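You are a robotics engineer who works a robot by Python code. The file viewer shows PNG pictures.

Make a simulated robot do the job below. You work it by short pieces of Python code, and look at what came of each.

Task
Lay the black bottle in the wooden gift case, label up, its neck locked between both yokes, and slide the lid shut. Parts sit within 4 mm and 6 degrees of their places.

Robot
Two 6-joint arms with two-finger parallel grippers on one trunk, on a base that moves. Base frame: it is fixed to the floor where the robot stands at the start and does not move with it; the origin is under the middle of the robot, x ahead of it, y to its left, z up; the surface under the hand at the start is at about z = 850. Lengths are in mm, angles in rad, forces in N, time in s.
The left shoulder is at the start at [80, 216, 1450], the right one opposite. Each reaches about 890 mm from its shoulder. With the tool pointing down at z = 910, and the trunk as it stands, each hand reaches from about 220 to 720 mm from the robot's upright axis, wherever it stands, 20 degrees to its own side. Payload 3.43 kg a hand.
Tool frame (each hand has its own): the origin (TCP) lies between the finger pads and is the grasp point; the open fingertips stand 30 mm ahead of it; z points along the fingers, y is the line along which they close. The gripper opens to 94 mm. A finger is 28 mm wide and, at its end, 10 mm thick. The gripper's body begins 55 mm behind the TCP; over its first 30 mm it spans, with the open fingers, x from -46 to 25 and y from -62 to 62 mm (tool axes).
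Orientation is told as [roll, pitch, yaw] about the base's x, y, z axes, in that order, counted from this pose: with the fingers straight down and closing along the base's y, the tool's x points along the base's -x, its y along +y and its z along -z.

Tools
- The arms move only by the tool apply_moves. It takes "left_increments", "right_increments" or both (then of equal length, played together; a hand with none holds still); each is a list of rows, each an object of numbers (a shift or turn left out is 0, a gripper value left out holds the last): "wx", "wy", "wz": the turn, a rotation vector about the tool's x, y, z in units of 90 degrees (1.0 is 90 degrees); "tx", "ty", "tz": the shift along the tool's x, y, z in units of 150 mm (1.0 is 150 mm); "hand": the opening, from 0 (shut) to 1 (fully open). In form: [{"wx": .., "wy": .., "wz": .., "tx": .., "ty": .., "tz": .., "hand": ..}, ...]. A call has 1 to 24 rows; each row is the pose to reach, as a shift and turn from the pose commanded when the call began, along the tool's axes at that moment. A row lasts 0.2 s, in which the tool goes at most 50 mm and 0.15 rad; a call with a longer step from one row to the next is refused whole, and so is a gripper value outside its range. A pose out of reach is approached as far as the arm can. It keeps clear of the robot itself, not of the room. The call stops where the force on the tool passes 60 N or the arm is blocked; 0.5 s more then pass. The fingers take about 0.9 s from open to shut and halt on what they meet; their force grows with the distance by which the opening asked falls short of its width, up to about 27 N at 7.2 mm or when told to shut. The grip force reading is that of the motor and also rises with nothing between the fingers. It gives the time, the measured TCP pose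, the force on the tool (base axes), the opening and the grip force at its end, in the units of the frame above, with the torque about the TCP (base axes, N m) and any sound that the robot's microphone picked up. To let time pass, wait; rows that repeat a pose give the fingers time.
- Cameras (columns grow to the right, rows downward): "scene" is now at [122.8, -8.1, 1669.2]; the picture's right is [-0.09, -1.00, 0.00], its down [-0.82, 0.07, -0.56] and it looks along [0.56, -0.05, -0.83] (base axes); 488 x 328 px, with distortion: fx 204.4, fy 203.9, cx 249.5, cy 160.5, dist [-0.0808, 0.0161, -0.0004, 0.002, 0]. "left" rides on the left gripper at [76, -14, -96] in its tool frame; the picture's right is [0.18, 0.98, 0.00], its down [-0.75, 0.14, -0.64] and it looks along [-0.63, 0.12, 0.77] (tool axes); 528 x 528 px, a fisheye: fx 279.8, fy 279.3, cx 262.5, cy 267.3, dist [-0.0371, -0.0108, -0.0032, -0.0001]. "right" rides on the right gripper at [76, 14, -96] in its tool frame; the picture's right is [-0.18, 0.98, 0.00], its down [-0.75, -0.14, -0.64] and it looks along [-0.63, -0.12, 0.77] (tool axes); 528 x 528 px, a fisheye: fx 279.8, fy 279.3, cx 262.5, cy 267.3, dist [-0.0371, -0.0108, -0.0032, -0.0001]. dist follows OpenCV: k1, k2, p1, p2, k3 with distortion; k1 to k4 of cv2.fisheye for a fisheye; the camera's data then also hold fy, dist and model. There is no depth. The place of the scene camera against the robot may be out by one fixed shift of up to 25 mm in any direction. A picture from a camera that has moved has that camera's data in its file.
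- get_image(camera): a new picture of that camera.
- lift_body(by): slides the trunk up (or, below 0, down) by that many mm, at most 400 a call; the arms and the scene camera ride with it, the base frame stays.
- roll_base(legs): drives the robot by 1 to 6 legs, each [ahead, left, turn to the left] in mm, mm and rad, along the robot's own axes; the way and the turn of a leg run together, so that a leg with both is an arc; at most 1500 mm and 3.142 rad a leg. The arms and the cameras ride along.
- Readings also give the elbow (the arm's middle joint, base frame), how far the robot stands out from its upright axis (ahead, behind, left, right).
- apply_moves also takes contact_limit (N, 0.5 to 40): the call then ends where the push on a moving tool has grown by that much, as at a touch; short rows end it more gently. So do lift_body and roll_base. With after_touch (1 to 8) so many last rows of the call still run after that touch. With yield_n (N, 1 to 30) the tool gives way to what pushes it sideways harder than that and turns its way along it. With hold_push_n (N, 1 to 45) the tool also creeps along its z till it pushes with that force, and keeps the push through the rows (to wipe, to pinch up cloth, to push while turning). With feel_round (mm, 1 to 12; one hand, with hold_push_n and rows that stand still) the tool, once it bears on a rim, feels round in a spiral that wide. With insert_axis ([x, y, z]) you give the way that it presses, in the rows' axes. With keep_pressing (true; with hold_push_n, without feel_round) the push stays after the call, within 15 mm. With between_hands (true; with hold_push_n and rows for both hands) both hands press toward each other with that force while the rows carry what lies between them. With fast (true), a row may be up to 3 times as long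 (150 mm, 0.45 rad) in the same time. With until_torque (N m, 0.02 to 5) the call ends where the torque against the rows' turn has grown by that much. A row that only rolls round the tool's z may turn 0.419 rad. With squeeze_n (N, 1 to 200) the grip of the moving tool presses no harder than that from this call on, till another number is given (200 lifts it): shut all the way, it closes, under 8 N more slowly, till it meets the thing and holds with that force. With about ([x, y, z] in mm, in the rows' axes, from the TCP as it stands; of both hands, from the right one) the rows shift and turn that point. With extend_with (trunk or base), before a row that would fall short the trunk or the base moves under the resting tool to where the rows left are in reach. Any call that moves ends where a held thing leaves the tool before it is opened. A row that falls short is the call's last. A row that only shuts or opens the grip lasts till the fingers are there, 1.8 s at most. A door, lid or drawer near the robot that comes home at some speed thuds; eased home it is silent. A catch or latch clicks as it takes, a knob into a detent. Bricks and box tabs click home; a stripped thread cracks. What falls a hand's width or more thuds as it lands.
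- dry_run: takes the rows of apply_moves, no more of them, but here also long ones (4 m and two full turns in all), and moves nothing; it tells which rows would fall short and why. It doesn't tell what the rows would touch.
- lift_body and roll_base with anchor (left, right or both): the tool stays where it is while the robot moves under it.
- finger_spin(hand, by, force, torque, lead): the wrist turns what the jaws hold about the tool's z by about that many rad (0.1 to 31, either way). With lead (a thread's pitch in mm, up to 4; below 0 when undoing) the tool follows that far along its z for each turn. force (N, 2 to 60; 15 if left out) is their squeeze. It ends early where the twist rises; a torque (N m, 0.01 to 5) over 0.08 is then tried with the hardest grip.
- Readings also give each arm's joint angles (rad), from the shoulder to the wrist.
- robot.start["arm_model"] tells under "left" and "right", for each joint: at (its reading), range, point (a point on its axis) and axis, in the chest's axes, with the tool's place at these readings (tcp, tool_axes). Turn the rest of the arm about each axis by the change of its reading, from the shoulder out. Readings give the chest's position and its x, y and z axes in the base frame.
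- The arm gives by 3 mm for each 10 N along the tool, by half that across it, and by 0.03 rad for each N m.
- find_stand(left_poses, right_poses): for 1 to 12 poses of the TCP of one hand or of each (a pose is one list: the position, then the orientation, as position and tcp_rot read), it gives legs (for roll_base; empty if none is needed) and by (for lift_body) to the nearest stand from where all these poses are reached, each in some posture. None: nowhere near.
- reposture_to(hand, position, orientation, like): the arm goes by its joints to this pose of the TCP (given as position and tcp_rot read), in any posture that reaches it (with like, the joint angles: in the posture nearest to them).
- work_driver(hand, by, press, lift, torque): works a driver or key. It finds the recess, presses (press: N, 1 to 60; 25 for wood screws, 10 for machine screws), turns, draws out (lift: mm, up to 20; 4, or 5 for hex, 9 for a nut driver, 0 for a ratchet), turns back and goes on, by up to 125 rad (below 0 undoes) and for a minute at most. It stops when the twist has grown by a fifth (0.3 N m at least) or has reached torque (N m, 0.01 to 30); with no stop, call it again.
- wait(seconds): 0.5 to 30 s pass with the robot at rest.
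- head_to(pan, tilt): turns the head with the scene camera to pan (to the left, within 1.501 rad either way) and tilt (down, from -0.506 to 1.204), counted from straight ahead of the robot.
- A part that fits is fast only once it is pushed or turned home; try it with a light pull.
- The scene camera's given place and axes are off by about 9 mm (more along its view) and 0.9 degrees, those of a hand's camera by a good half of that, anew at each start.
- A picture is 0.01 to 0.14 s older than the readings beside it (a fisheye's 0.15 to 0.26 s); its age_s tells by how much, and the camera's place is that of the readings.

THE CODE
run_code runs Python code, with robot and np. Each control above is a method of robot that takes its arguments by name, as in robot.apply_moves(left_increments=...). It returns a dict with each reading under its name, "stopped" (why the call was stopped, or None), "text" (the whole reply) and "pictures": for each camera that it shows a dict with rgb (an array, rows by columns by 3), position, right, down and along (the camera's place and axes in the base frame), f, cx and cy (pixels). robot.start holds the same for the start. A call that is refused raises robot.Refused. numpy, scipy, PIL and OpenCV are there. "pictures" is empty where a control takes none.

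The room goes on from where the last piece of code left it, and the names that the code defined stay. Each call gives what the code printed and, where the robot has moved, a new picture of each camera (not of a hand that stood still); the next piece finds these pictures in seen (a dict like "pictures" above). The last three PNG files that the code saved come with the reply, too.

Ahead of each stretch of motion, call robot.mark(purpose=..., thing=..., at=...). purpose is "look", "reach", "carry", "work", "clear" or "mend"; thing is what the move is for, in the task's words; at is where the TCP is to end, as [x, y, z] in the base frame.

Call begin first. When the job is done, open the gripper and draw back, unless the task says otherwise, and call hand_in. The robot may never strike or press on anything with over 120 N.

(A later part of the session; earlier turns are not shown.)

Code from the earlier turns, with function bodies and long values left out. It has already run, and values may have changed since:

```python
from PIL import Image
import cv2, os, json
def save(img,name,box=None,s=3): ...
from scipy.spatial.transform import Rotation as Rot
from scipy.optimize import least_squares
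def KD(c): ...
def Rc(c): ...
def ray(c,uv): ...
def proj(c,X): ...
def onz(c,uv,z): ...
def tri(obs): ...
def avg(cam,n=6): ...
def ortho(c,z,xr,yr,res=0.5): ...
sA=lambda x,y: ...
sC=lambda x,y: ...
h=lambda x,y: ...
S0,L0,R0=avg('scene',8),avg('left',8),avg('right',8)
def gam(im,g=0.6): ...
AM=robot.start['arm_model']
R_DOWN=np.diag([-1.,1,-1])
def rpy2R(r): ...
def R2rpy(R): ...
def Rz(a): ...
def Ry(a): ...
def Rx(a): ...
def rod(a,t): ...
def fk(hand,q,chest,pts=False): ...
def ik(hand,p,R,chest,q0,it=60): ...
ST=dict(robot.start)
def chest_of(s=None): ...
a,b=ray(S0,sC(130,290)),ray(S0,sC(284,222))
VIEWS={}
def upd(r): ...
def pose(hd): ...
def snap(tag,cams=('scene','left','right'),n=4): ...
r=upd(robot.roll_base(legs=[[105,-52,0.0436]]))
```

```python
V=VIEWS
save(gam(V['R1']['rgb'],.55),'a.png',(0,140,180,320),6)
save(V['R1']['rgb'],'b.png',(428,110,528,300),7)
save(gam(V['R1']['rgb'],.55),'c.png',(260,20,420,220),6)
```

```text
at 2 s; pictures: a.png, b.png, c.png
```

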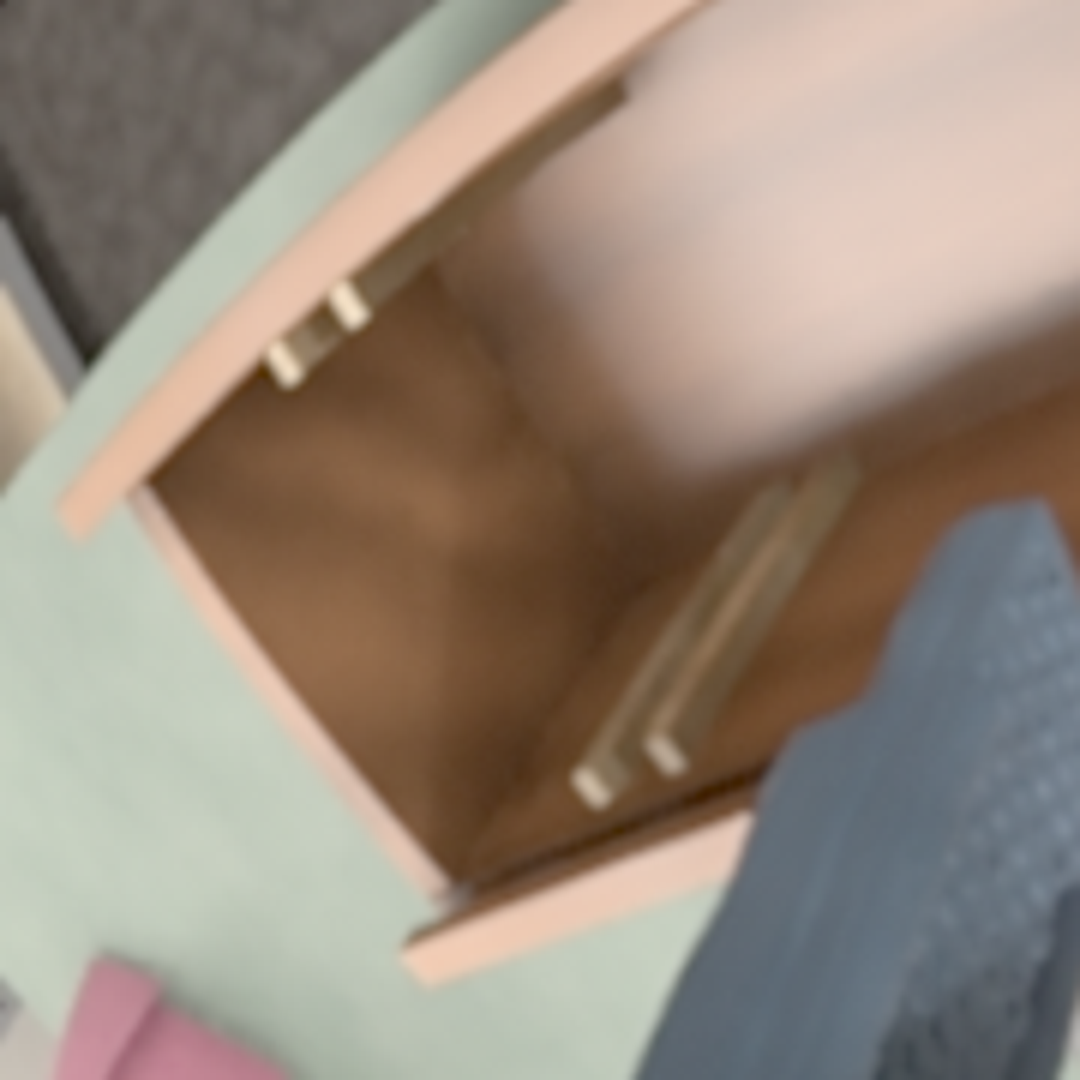

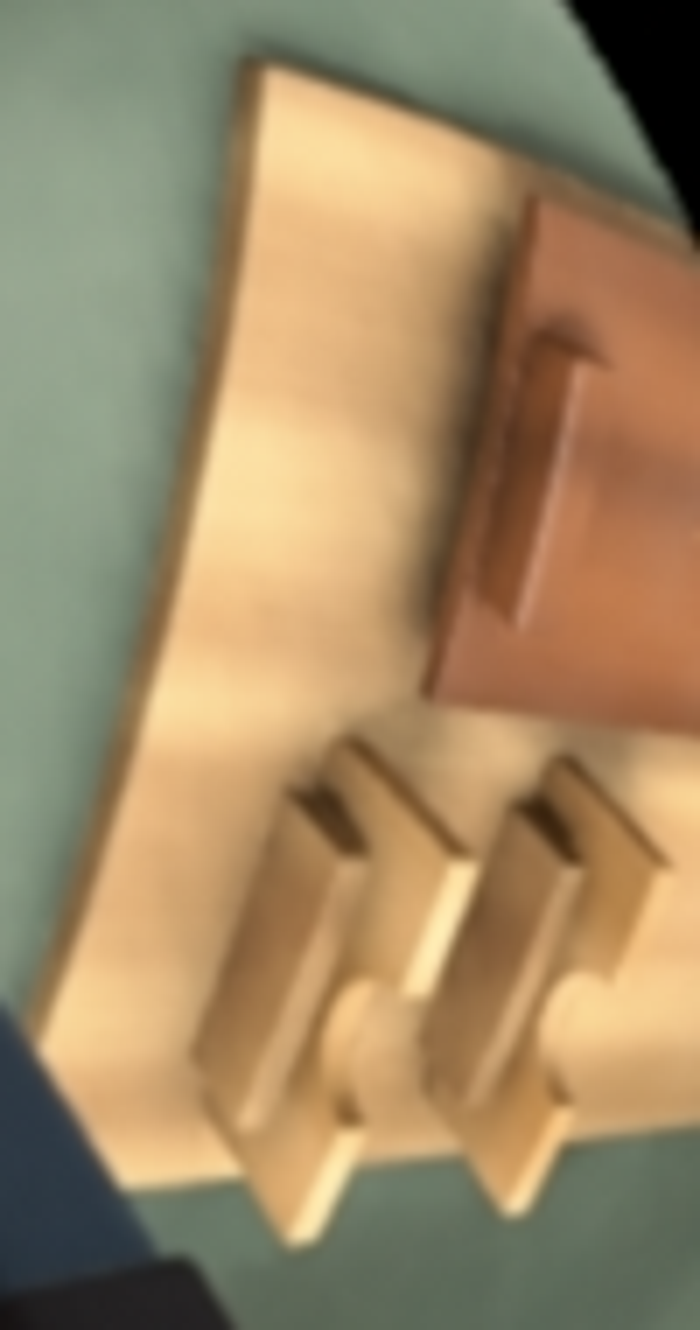

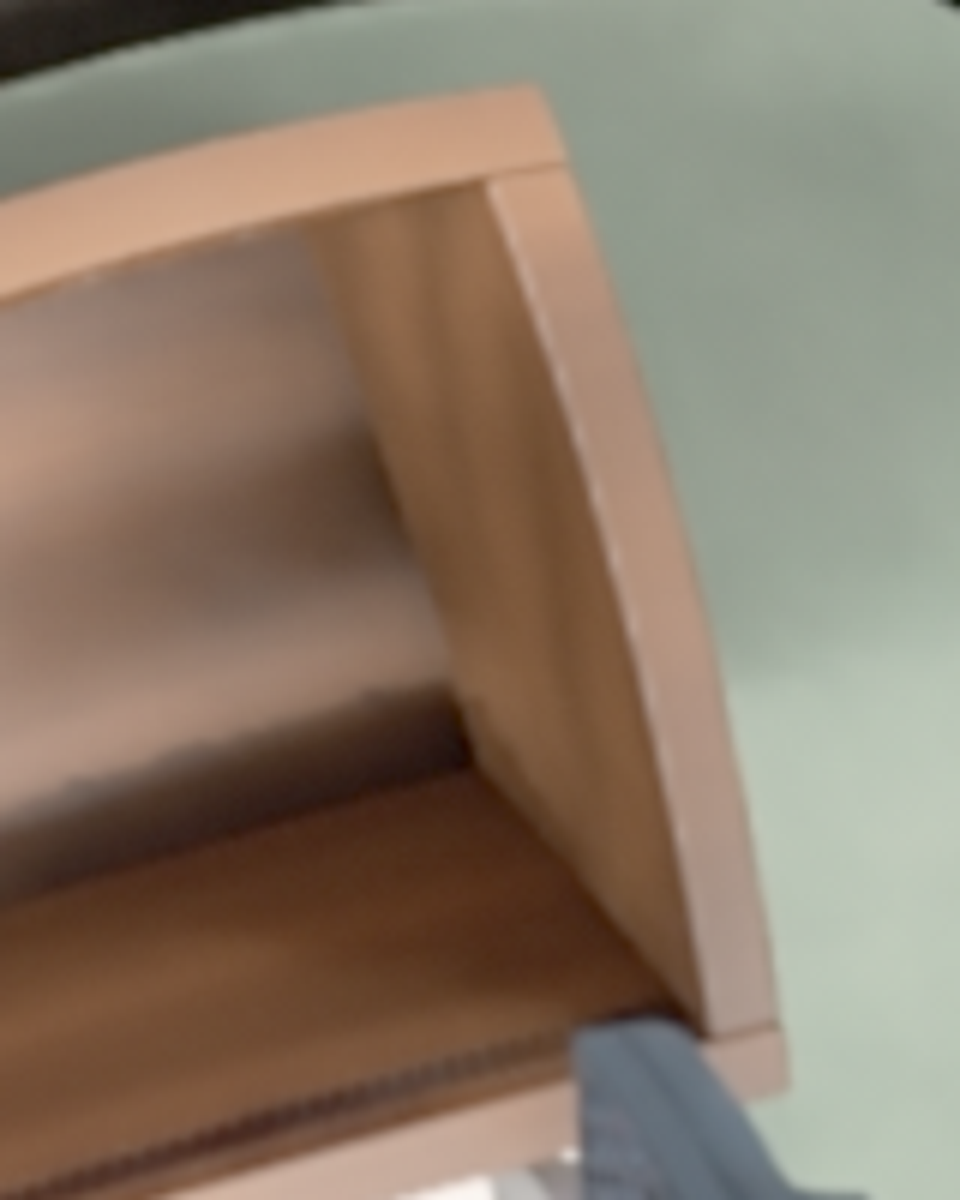

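```python
r=upd(robot.roll_base(legs=[[102,-52,0.0436]])); print(r['text'])
snap(2)
```

```text
t: 4.0
left_position: [758.3, 191.6, 999.7]
left_tcp_rot: [-0.002, -0.001, 0.087]
left_force: [-0.4, 0.1, 0.2]
left_torque: [0.01, -0.03, 0.01]
left_finger_gap: 93.9
left_grip_force: 0.0
left_joint angles: [0.04, 0.41, 0.0, 1.508, 0.0, -1.918, -0.04]
left_elbow: [450.9, 152.1, 1129.7]
right_position: [764.8, -195.3, 1001.4]
right_tcp_rot: [-0.002, -0.001, 0.088]
right_force: [-0.3, -0.2, -0.3]
right_torque: [-0.01, 0.01, 0.0]
right_finger_gap: 93.9
right_grip_force: 0.1
right_joint angles: [-0.14, 0.346, 0.0, 1.606, 0.0, -1.953, 0.14]
right_elbow: [463.4, -267.8, 1123.9]
trunk travel left (down, up): [-781.0, 59.0]
robot x, y, heading: [215.5, -96.4, 0.091]
stands out: [614.0, 395.0, 378.0, 375.0]
chest position: [211.6, -92.3, 1449.8]
chest axes: [[0.9962, 0.0874, 0.0015], [-0.0874, 0.9962, -0.0011], [-0.0016, 0.001, 1.0]]
head pan, tilt: [-0.087, 0.972]
at 4 s; pictures: scene, right, left
```

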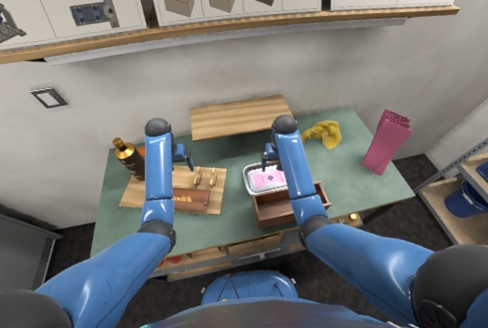

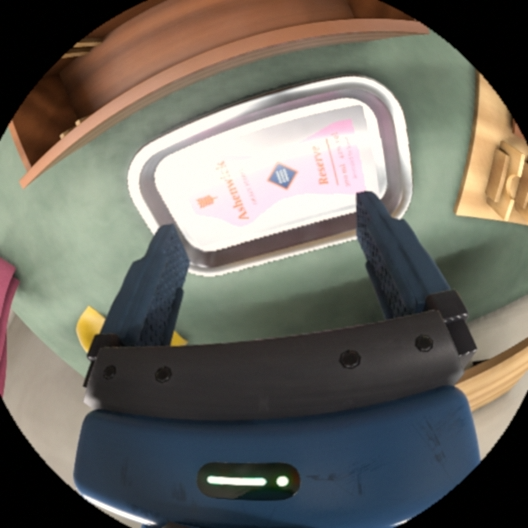

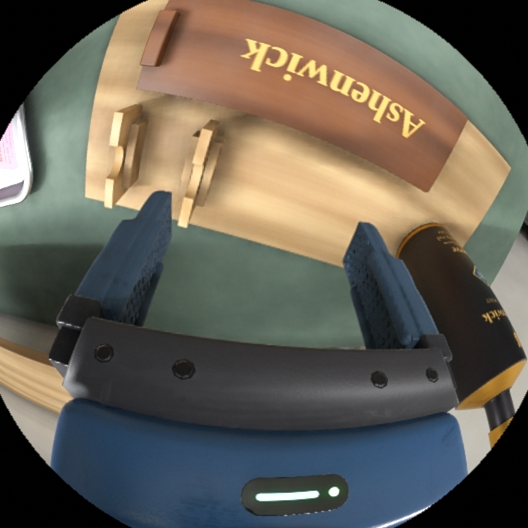

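```python
save(V['L2']['rgb'],'a.png',(80,80,240,240),7)
save(gam(V['L2']['rgb'],.7),'b.png',(380,200,528,460),5)
save(gam(V['S2']['rgb'],.8),'c.png',(100,125,240,225),9)
```

```text
at 4 s; pictures: a.png, b.png, c.png
```

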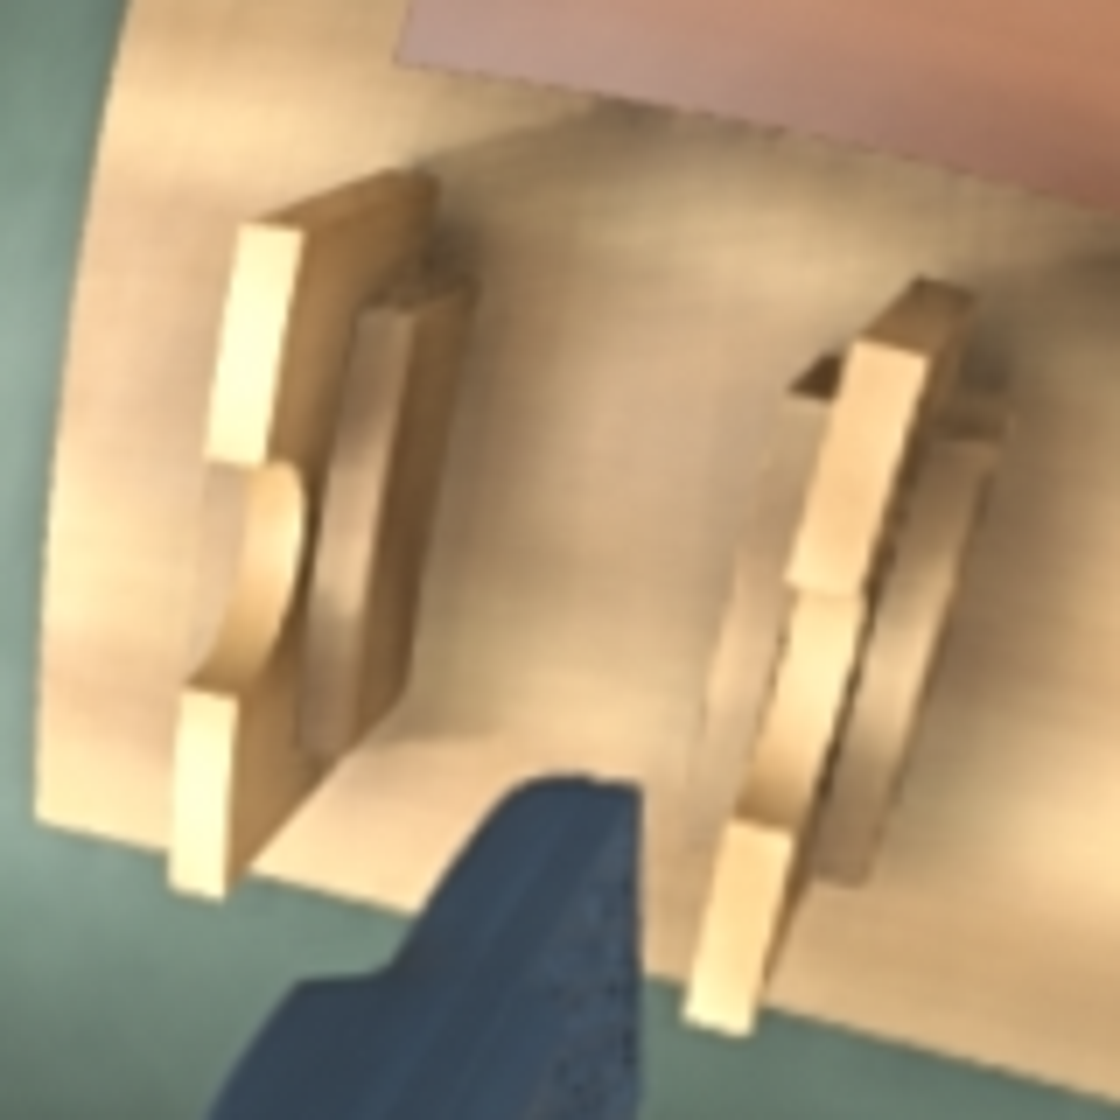

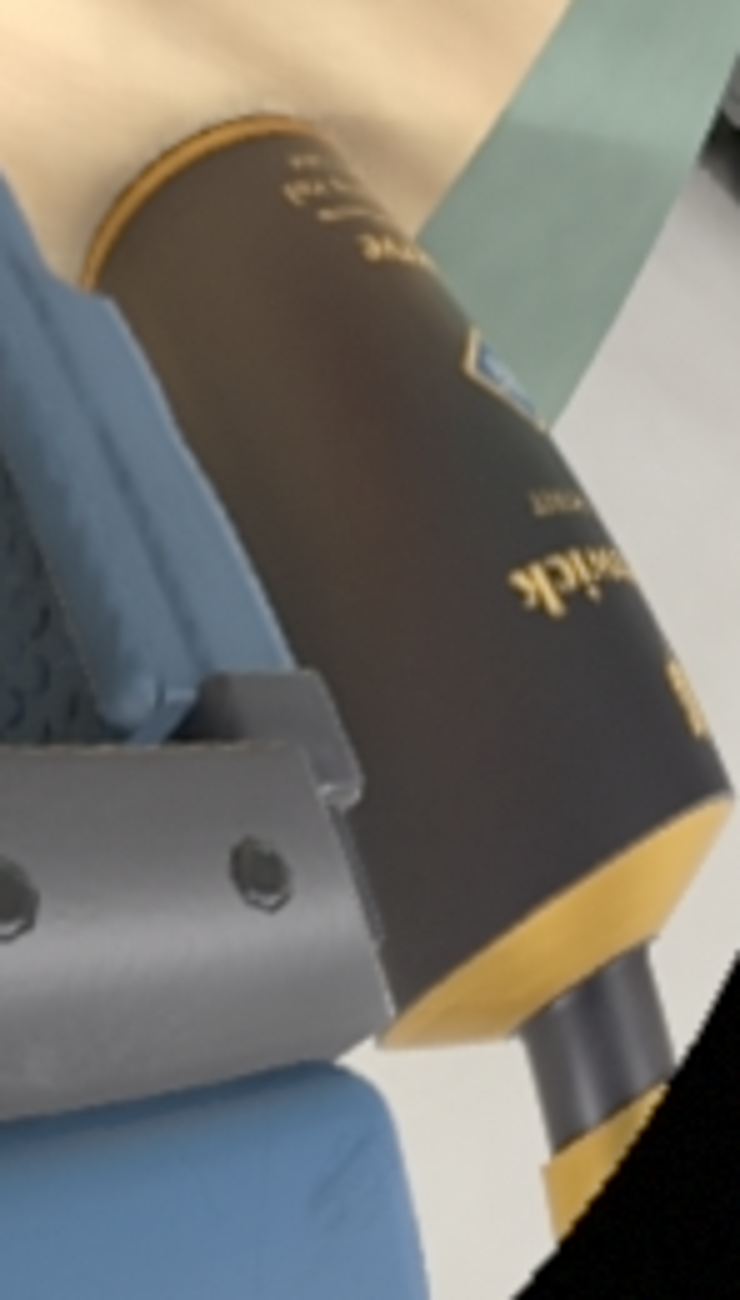

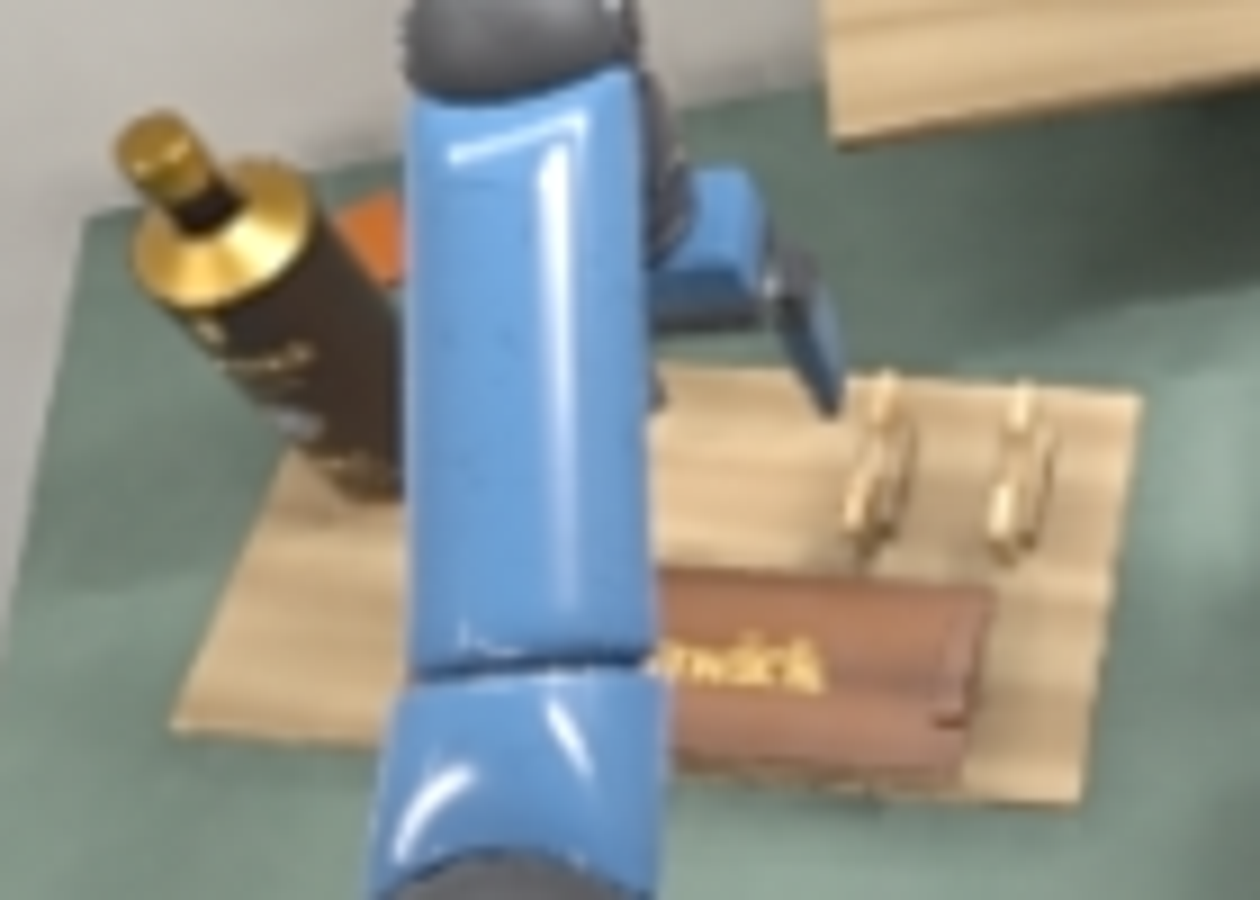

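```python
save(V['L1']['rgb'],'a.png',(60,70,220,310),5)
save(gam(V['R2']['rgb'],.7),'b.png',(0,20,160,200),6)
save(V['R2']['rgb'],'c.png',(428,60,528,240),6)
```

```text
at 4 s; pictures: a.png, b.png, c.png
```

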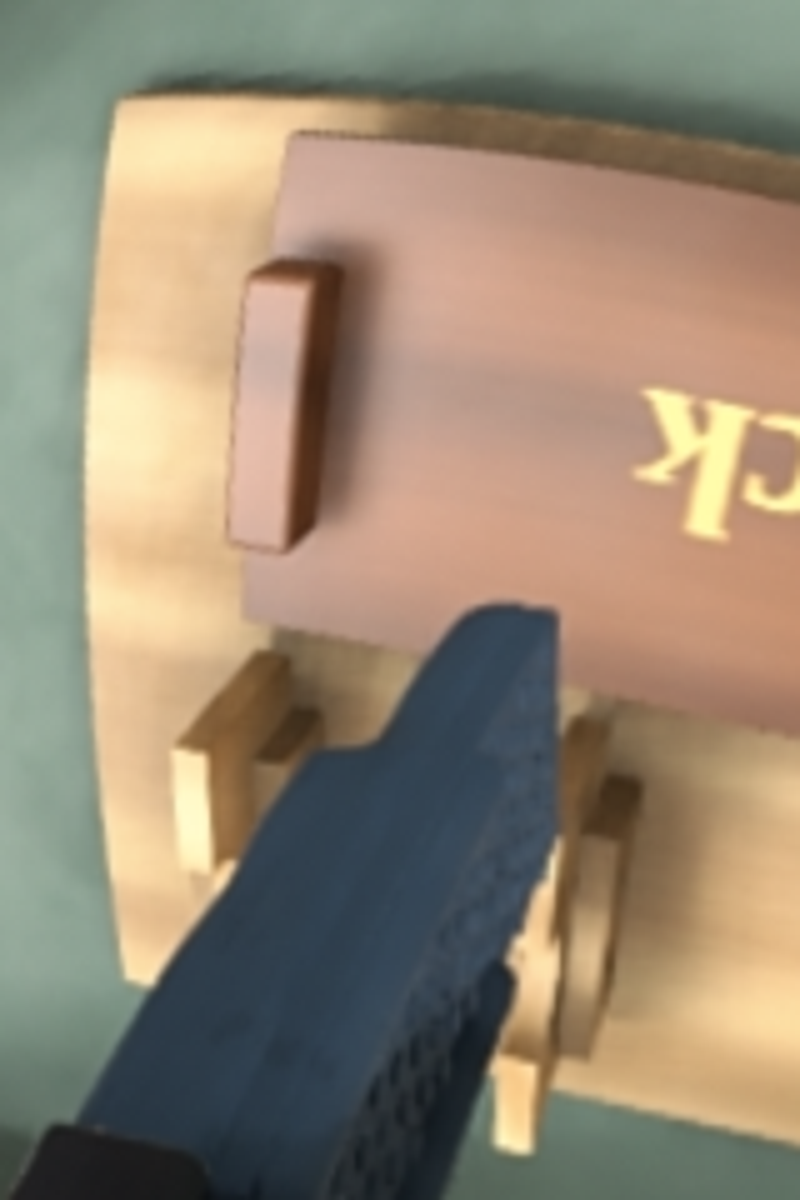

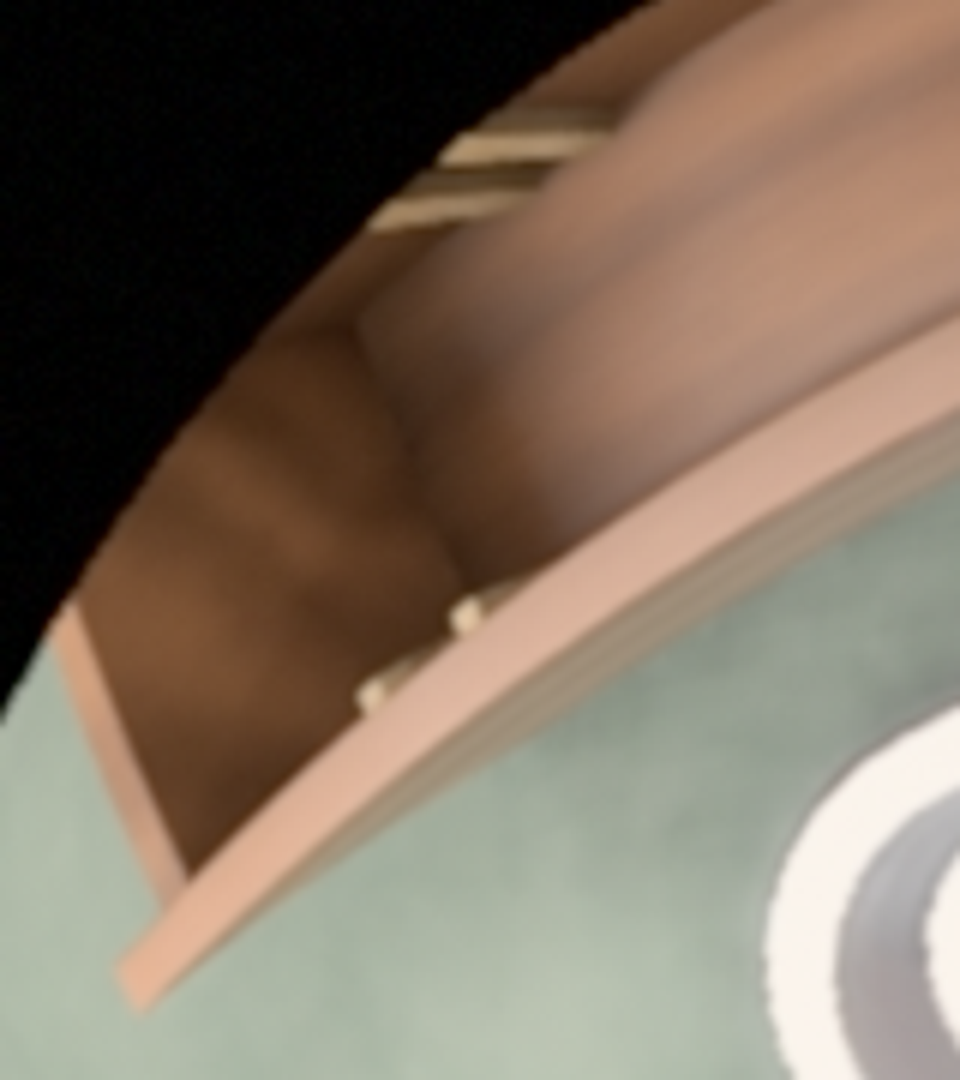

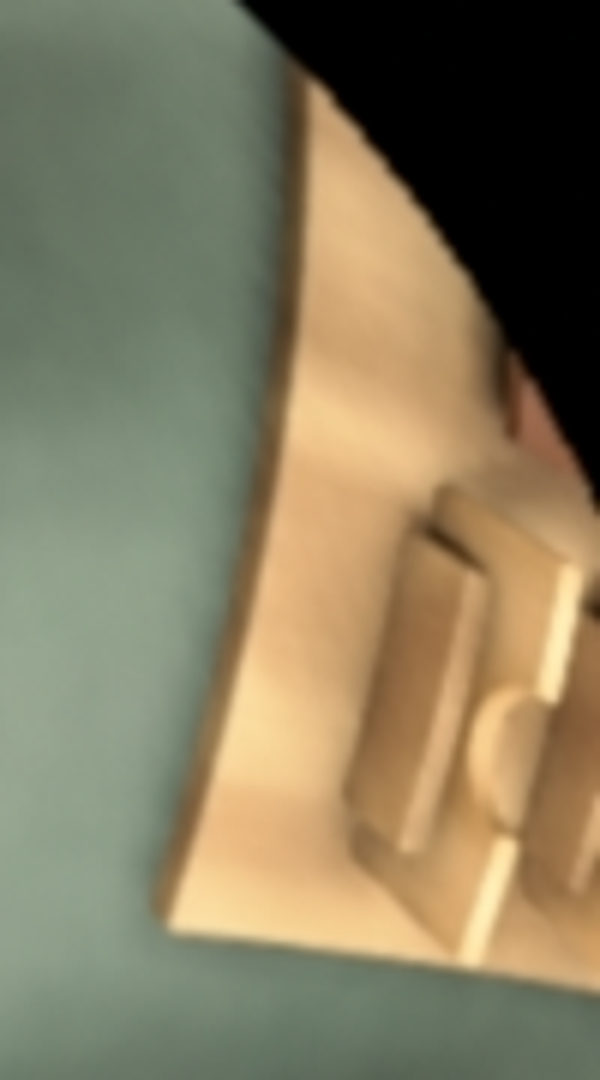

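```python
def tiles(lst,name,s=8,w=50,cols=4,g=1.0):
    rows=(len(lst)+cols-1)//cols; W=int(w*s); out=Image.new('RGB',(W*cols,W*rows))
    for i,(v,x0,y0) in enumerate(lst):
        im=Image.fromarray(gam(V[v]['rgb'],g).astype(np.uint8)).crop((x0,y0,x0+w,y0+w)).resize((W,W),Image.BICUBIC)
        out.paste(im,((i%cols)*W,(i//cols)*W))
    out.save(name)
tiles([('L0',110,180),('L0',325,210),('R0',115,215),('R0',340,180)],'a.png',s=6,w=100,cols=2,g=.7)
BOLT={}
for v,pp in(('L0',[(103.6,353),(183.3,369),(378.5,379.5),(431.8,375)]),('R0',[(109.5,372),(163.2,374.5),(349.7,359.3),(423.7,343.5)])):
    g=V[v]['rgb'].mean(2); o=[]
    for x,y in pp:
        Y,X=np.mgrid[int(y)-14:int(y)+16,int(x)-14:int(x)+16]; a=g[Y,X]; rr=np.hypot(X-x,Y-y)
        bg=np.median(a[(rr>11)&(rr<14)]); m=((a<bg*.75)&(rr<13)).astype(np.uint8)
        cs,_=cv2.findContours(m,cv2.RETR_EXTERNAL,cv2.CHAIN_APPROX_NONE); hull=cv2.convexHull(max(cs,key=len)); M=cv2.moments(hull)
        o.append((X[0,0]+M['m10']/M['m00'],Y[0,0]+M['m01']/M['m00']))
    BOLT[v]=np.array(o); print(v,BOLT[v].ravel())
```

```text
L0 [103.433 352.931 183.063 368.856 378.599 378.481 431.464 374.022]
R0 [109.269 371.668 162.753 374.04  349.481 358.646 423.354 342.642]
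at 4 s; pictures: a.png
```

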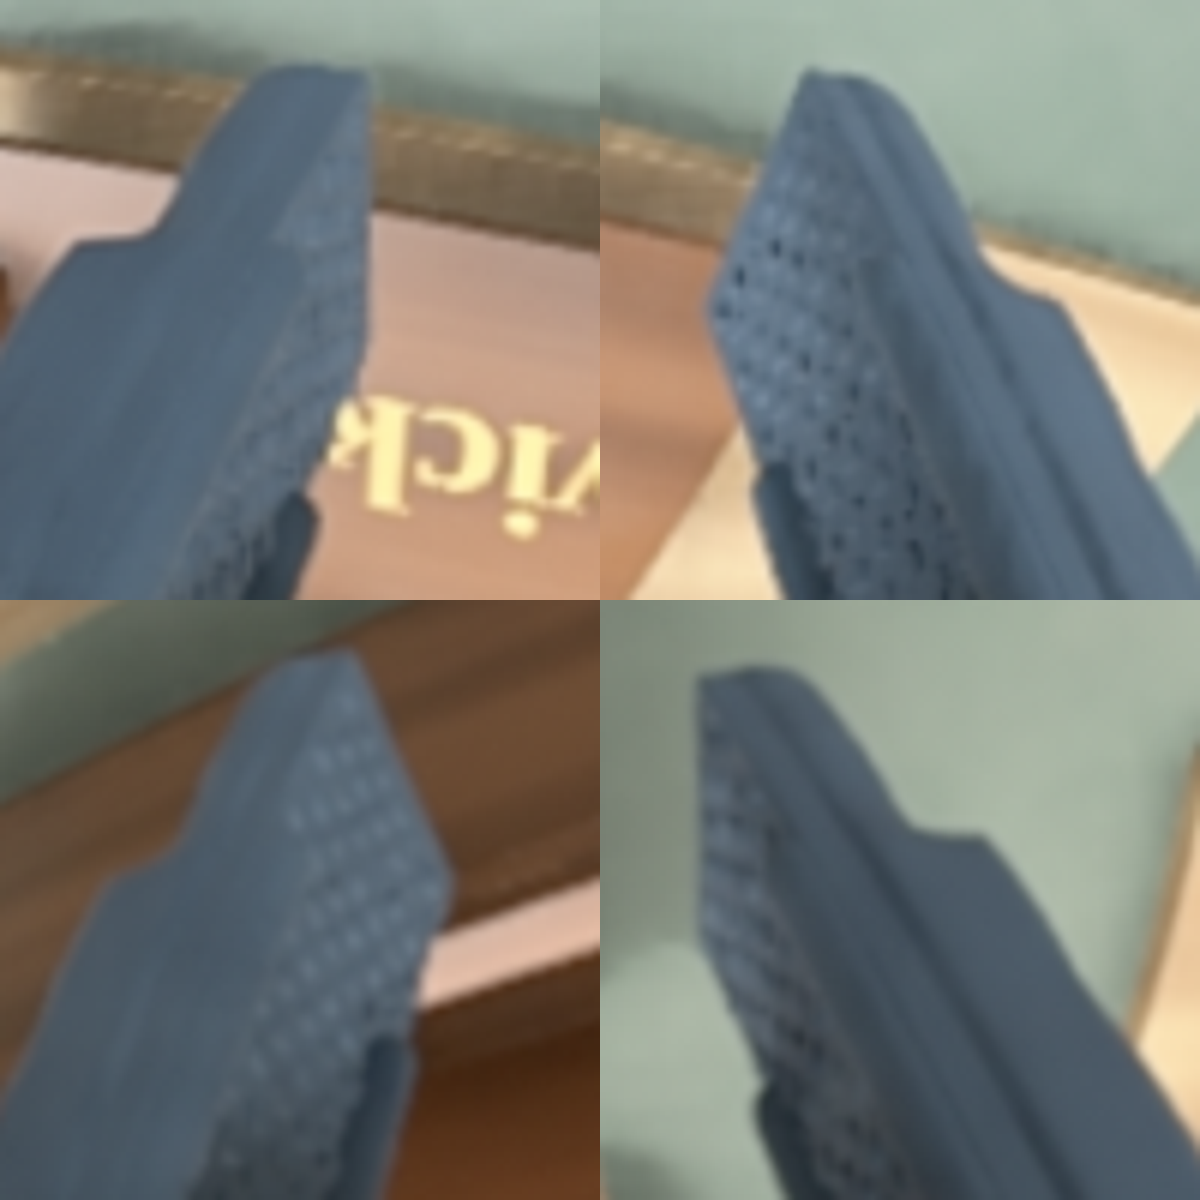

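```python
from types import SimpleNamespace as NS
for k,v in V.items():
    if 'tcp' in v:
        p,R=v['tcp']; print(k,R.T@(v['position']-p),Rot.from_matrix(R.T@Rc(v)).as_rotvec())
MOUNT={}
for c in('left','right'):
    vs=[v for v in V.values() if v['cam']==c]
    MOUNT[c]=(np.mean([v['tcp'][1].T@(v['position']-v['tcp'][0]) for v in vs],0),Rot.from_matrix([v['tcp'][1].T@Rc(v) for v in vs]).mean().as_matrix())
print(MOUNT)
```

```text
L0 [ 75.614 -14.419 -94.786] [-0.58  -0.481  1.327]
R0 [ 76.311  14.824 -96.124] [-0.505 -0.609  1.674]
L1 [ 75.851 -15.491 -96.064] [-0.581 -0.482  1.327]
R1 [ 76.429  14.567 -97.847] [-0.504 -0.61   1.676]
L2 [ 76.531 -13.285 -96.75 ] [-0.582 -0.48   1.325]
R2 [ 76.96   13.935 -96.205] [-0.505 -0.611  1.676]
{'left': (array([ 75.999, -14.398, -95.867]), array([[ 0.183, -0.754, -0.631],
       [ 0.983,  0.14 ,  0.119],
       [-0.001, -0.642,  0.767]])), 'right': (array([ 76.567,  14.442, -96.725]), array([[-0.184, -0.754, -0.631],
       [ 0.983, -0.14 , -0.119],
       [ 0.001, -0.642,  0.767]]))}
at 4 s; pictures: none, as the robot has not moved
```

```python
MOUNT['left']=(np.array([76,-14.2,-96.]),MOUNT['left'][1]); MOUNT['right']=(np.array([76,14.2,-96.]),MOUNT['right'][1])
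PAR={}; PRI={}
def par(n,v,s=None):
    PAR[n]=float(v); PRI[n]=(float(v),s if s else 50.)
for c,st,sr in(('left',3,.0055),('right',3,.0055),('scene',10,.01)):
    for i in range(3): par(f'{c}_t{i}',0,st); par(f'{c}_r{i}',0,sr)
def addview(k):
    if f'{k}_t0' not in PAR:
        for i in range(3): par(f'{k}_t{i}',0,.5); par(f'{k}_r{i}',0,.001)
    V[k]['R']=Rc(V[k])
for k in V: addview(k)
def rv(w):
    w=np.array(w,float); n=np.linalg.norm(w); return np.eye(3) if n<1e-12 else rod(w/n,n)
def camp(k,p=None):
    p=p or PAR
    if k in('left','right'):
        c=k; v=V[k[0].upper()+'0']; pos,R=MOUNT[k]
    else:
        v=V[k]; c=v['cam']
        if 'R' not in v: v['R']=Rc(v)
        pos=v['position']+np.array([p.get(f'{k}_t{i}',0) for i in range(3)]); R=rv([p.get(f'{k}_r{i}',0) for i in range(3)])@v['R']
    pos=pos+R@np.array([p[f'{c}_t{i}'] for i in range(3)]); R=R@rv([p[f'{c}_r{i}'] for i in range(3)])
    o=dict(v); o.update(position=pos,right=R[:,0],down=R[:,1],along=R[:,2],RR=R); return o
def Rc(c):
    if 'RR' in c: return c['RR']
    M=np.array([c['right'],c['down'],c['along']],float).T
    u,s,vt=np.linalg.svd(M); return u@vt
for n,v in dict(cx=635,cy=-239,cW=50.5,cL=136.5,ct=8,cz=954,ez=944,gv=-85,gg=5,gw=4,gd=6,gz=938,cwi=42,
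  y1x=777,y1y=70,y2x=781,y2y=138,yW=41,yT=4,yz=902,bz=860,yr=14,lx=673,ly=215,lW=46,lL=134,lz=880,hv=-125,hW=25,hT=5,hz=894,
  bx=732,by=235,bW=110,bL=215,fx=10,fx2=-10,b1x=25,b1y=21,b1z=-70,b2x=25,b2y=40,b2z=-70,kz=880).items(): par(n,v,15)
par('tz',850,5); par('ca',.22,.2); par('y1a',-.07,.2); par('y2a',-.07,.2); par('la',-.07,.2); par('ba',-.07,.2); par('fz',30,.7); par('fy',47,.3)
def F2(x,y,a,u,v,z): return np.array([x+np.cos(a)*u-np.sin(a)*v,y+np.sin(a)*u+np.cos(a)*v,z])
def ENV(p):
    e=dict(p); e['np']=np
    e['C']=lambda u,v,z:F2(p['cx'],p['cy'],p['ca'],u,v,z)
    e['Y1']=lambda u,v,z:F2(p['y1x'],p['y1y'],p['y1a'],u,v,z)
    e['Y2']=lambda u,v,z:F2(p['y2x'],p['y2y'],p['y2a'],u,v,z)
    e['LD']=lambda u,v,z:F2(p['lx'],p['ly'],p['la'],u,v,z)
    e['B']=lambda u,v,z:F2(p['bx'],p['by'],p['ba'],u,v,z)
    e['T']=lambda u,v,z:np.array([u,v,z],float)
    for f in EXTRA: f(e,p)
    return e
EXTRA=[]
_cc={}
def ev(s,e=None):
    if s not in _cc: _cc[s]=compile(s,'','eval')
    return eval(_cc[s],e or ENV(PAR))
OBS=[]; EDG={}
def ob(k,crop,lst,sig=.6):
    x0,y0,s=crop
    for ex,x,y in lst: OBS.append((k,ex,np.array([x0+x/s-.5,y0+y/s-.5]),sig))
ob('left',(110,180,6),[('T(fx,-fy,fz)',370,72),('T(fx2,-fy,fz)',370,335)],1)
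ob('left',(325,210,6),[('T(fx,fy,fz)',207,66),('T(fx2,fy,fz)',104,308)],1)
ob('right',(115,215,6),[('T(fx,-fy,fz)',355,46),('T(fx2,-fy,fz)',456,280)],1)
ob('right',(340,180,6),[('T(fx,fy,fz)',96,75),('T(fx2,fy,fz)',98,340)],1)
for c,v in(('left','L0'),('right','R0')):
    for ex,uv in zip(['T(b2x,-b2y,b2z)','T(b1x,-b1y,b1z)','T(b1x,b1y,b1z)','T(b2x,b2y,b2z)'],BOLT[v]): OBS.append((c,ex,uv,.5))
ob('L0',(0,120,2.6),[('B(-bW,-bL,bz)',180,173),('B(-bW,bL,bz)',1129,377),('LD(-lW,-lL,lz)',256,216),('LD(lW,lL,lz)',853,503)],.8)
ob('L0',(80,190,7),[('LD(-hW,hv-hT,hz)',112,275),('LD(-hW,hv+hT,hz)',185,283),('Y2(-yW,-yT,yz)',504,820),('Y2(-yW,yT,yz)',551,824)])
ob('R0',(0,120,2.6),[('C(-cW,-cL,cz)',157,522),('C(-cW,-cL,tz)',247,366)],1)
ob('R0',(230,150,6),[('C(-cW,cL,tz)',426,101),('C(-cW,cL,cz)',551,452),('C(cW,cL,cz)',733,1037),('C(-cwi,cL-ct,cz)',498,543),('C(cwi,cL-ct,cz)',664,1013)])
ob('R0',(420,190,7),[('B(-bW,-bL,bz)',152,118),('LD(-lW,-lL,lz)',422,200),('LD(lW,-lL,lz)',284,612),('Y2(yW,0,yz)',372,975)],.8)
ob('R1',(0,140,6),[('C(-cW,-cL,cz)',54,512),('C(-cwi,-cL,cz)',80,545),('C(cwi,-cL,cz)',404,955),('C(cW,-cL,cz)',432,988),
 ('C(-cwi+gd,gv-gg-gw/2,gz)',295,384),('C(-cwi+gd,gv+gg+gw/2,gz)',360,325),('C(cwi-gd/2,gv-gg-gw/2,gz)',592,788),('C(cwi-gd/2,gv+gg+gw/2,gz)',665,753)])
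ob('R1',(428,110,7),[('B(-bW,-bL,bz)',264,64),('B(bW,-bL,bz)',None,None)][:1]+[('LD(-lW,-lL,lz)',540,195),('LD(lW,-lL,lz)',435,700),('Y1(-yW,0,yz)',461,858),('Y1(yW,0,yz)',300,1247),('Y2(yW,0,yz)',512,1217),('Y1(-yr,0,yz)',414,997),('Y1(yr,0,yz)',352,1128),('Y1(-yW,0,bz)',345,738),('Y2(-yW,0,bz)',562,757)],.8)
ob('R1',(260,20,6),[('C(-cW,cL,cz)',540,86),('C(cW,cL,cz)',791,1088),('C(-cwi,cL-ct,cz)',487,181),('C(cwi,cL-ct,cz)',709,1040),('C(cwi,cL-ct,tz+ct)',474,765)])
ob('L2',(80,80,7),[('LD(lW,-lL,lz)',396,63),('B(bW,-bL,bz)',36,820),
 ('Y1(-yW,-yT,yz)',243,222),('Y1(-yW,yT,yz)',302,230),('Y1(-yr,-yT,yz)',207,458),('Y1(-yr,yT,yz)',267,466),('Y1(yr,-yT,yz)',183,686),('Y1(yr,yT,yz)',238,696),('Y1(yW,-yT,yz)',169,888),('Y1(yW,yT,yz)',223,899),
 ('Y2(-yW,-yT,yz)',854,340),('Y2(-yW,yT,yz)',926,357),('Y2(-yr,-yT,yz)',787,580),('Y2(yr,-yT,yz)',728,818),('Y2(yr,yT,yz)',795,833),('Y2(yW,-yT,yz)',684,1020),('Y2(yW,yT,yz)',750,1036),
 ('Y2(-yW,-yT,bz)',918,277),('Y2(-yW,yT,bz)',976,291),('Y1(-yW,yT,bz)',438,175)],.5)
ob('L2',(0,0,1),[('LD(lW,lL,lz)',428,193),('B(-bW,bL,bz)',None,None)][:1],1.2)
ob('L1',(60,70,5),[('B(-bW,-bL,bz)',117,99),('B(bW,-bL,bz)',124,978),('LD(-lW,-lL,lz)',291,134),('LD(lW,-lL,lz)',243,620),('LD(-hW,hv-hT,hz)',247,277),('LD(-hW,hv+hT,hz)',314,281),('LD(hW,hv-hT,hz)',226,543),('LD(hW,hv+hT,hz)',287,552),
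 ('Y1(-yW,-yT,yz)',172,747),('Y1(-yW,yT,yz)',208,753),('Y2(yW,-yT,yz)',495,1150),('Y2(yW,yT,yz)',532,1156),('Y2(yr,yT,yz)',537,1062)])
ob('L1',(0,0,1),[('B(-bW,bL,bz)',476.5,213),('LD(-lW,lL,lz)',417,184)],1.2)
ob('R2',(0,20,6),[('C(cwi,-cL,cz)',114,968),('C(cW,-cL,cz)',140,1016),('C(cwi-gd,gv-gg-gw/2,gz)',366,684),('C(cwi-gd,gv+gg+gw/2,gz)',461,603)])
ob('R2',(428,60,6),[('B(bW,-bL,bz)',168,931),('Y1(-yW,0,yz)',572,568),('Y1(-yr,0,yz)',549,702),('Y1(yr,0,yz)',508,838),('Y1(yW,0,yz)',469,966)],.8)
def resid(p,det=False):
    e=ENV(p); cams={}; out=[]; D=[]
    grp={}
    for o in OBS: grp.setdefault(o[0],[]).append(o)
    for k,l in grp.items():
        c=cams[k]=camp(k,p); d=proj(c,np.array([ev(o[1],e) for o in l]))-np.array([o[2] for o in l])
        out.append((d/np.array([o[3] for o in l])[:,None]).ravel())
        if det: D+=[(k,o[1],x) for o,x in zip(l,d)]
    for (k,a,b),(rays,sig) in EDG.items():
        if k not in cams: cams[k]=camp(k,p)
        c=cams[k]; A=(ev(a,e)-c['position'])@c['RR']; B=(ev(b,e)-c['position'])@c['RR']
        n=np.array([A[1]*B[2]-A[2]*B[1],A[2]*B[0]-A[0]*B[2],A[0]*B[1]-A[1]*B[0]]); d=rays@n/np.linalg.norm(n)*c['f']
        out.append(d/sig)
        if det: D.append((k,a+'-'+b,np.array([d.mean(),d.std()])))
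    return D if det else np.concatenate(out)
SD={}
def solve(free=None,nfev=12):
    ks=[k for k in PAR if free is None or free(k)]; s=np.array([PRI[k][1] for k in ks]); m=np.array([PRI[k][0] for k in ks])
    def f(x):
        p=dict(PAR); p.update(zip(ks,m+x*s)); r=resid(p); r=r/(1+(r/2.5)**2)**.25
        return np.r_[r,x]
    r=least_squares(f,(np.array([PAR[k] for k in ks])-m)/s,max_nfev=nfev,diff_step=None)
    PAR.update(zip(ks,m+r.x*s)); sd=np.sqrt(np.diag(np.linalg.inv(r.jac.T@r.jac)))*s; SD.update(zip(ks,sd))
    print('cost',r.cost,'n',len(r.fun)-len(ks))
def show(f=lambda k:not(k[0] in'LRS' and '_' in k)):
    print('  '.join(f'{k}={PAR[k]:.{4 if PRI[k][1]<.25 else 1}f}({SD.get(k,0):.{4 if PRI[k][1]<.25 else 1}f})' for k in PAR if f(k)))
import time; t=time.time(); solve(); print(time.time()-t); show()
for k,ex,d in resid(PAR,True):
    if np.abs(d).max()>1: print(k,ex,d)
```

```text
cost 80.72880990326063 n 206
1.2065274715423584
left_t0=-0.8(0.5)  left_r0=-0.0076(0.0025)  left_t1=-3.1(1.6)  left_r1=0.0010(0.0025)  left_t2=5.4(1.4)  left_r2=0.0084(0.0017)  right_t0=-1.4(0.5)  right_r0=-0.0052(0.0023)  right_t1=-2.6(1.6)  right_r1=-0.0054(0.0021)  right_t2=1.5(1.4)  right_r2=0.0056(0.0015)  scene_t0=-0.0(10.0)  scene_r0=0.0000(0.0100)  scene_t1=0.0(10.0)  scene_r1=0.0000(0.0100)  scene_t2=-0.0(10.0)  scene_r2=0.0000(0.0100)  cx=633.5(2.0)  cy=-244.6(0.6)  cW=50.3(0.2)  cL=137.9(0.6)  ct=8.1(0.3)  cz=954.1(1.2)  ez=944.0(15.0)  gv=-82.5(0.9)  gg=6.4(6.7)  gw=4.7(13.4)  gd=6.6(0.4)  gz=937.3(1.4)  cwi=42.2(0.2)  y1x=769.5(2.0)  y1y=71.4(0.6)  y2x=774.9(2.0)  y2y=141.3(0.5)  yW=42.5(0.2)  yT=3.8(0.1)  yz=897.7(1.2)  bz=858.5(1.3)  yr=14.6(0.2)  lx=675.3(2.0)  ly=214.2(0.7)  lW=45.5(0.3)  lL=133.6(0.6)  lz=876.8(1.3)  hv=-124.9(0.7)  hW=23.9(0.3)  hT=6.2(0.3)  hz=890.0(1.4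)  bx=737.3(2.0)  by=242.9(1.1)  bW=108.9(0.4)  bL=218.0(1.0)  fx=14.8(2.0)  fx2=-12.1(2.0)  b1x=24.9(2.2)  b1y=21.4(0.4)  b1z=-64.2(1.0)  b2x=25.0(2.1)  b2y=38.9(0.8)  b2z=-64.2(1.0)  kz=880.0(15.0)  tz=849.2(1.7)  ca=0.2119(0.0021)  y1a=-0.0763(0.0053)  y2a=-0.0755(0.0043)  la=-0.0752(0.0033)  ba=-0.0767(0.0028)  fz=29.5(0.7)  fy=47.3(0.3)
left T(fx2,-fy,fz) [0.493 1.262]
R1 C(-cW,-cL,cz) [-0.066 -1.296]
R1 C(cwi,-cL,cz) [-1.85  -0.413]
R1 C(cW,-cL,cz) [-1.194 -0.112]
R1 Y1(-yW,0,yz) [ 1.015 -0.163]
R1 Y1(-yW,0,bz) [ 0.436 -1.192]
R1 Y2(-yW,0,bz) [-0.19  -1.315]
L2 LD(lW,lL,lz) [-1.628  0.019]
L1 LD(-lW,lL,lz) [ 1.307 -0.276]
R2 Y1(-yr,0,yz) [-1.765  0.192]
R2 Y1(yr,0,yz) [-1.184  0.462]
R2 Y1(yW,0,yz) [-1.753  0.251]
at 4 s; pictures: none, as the robot has not moved
```

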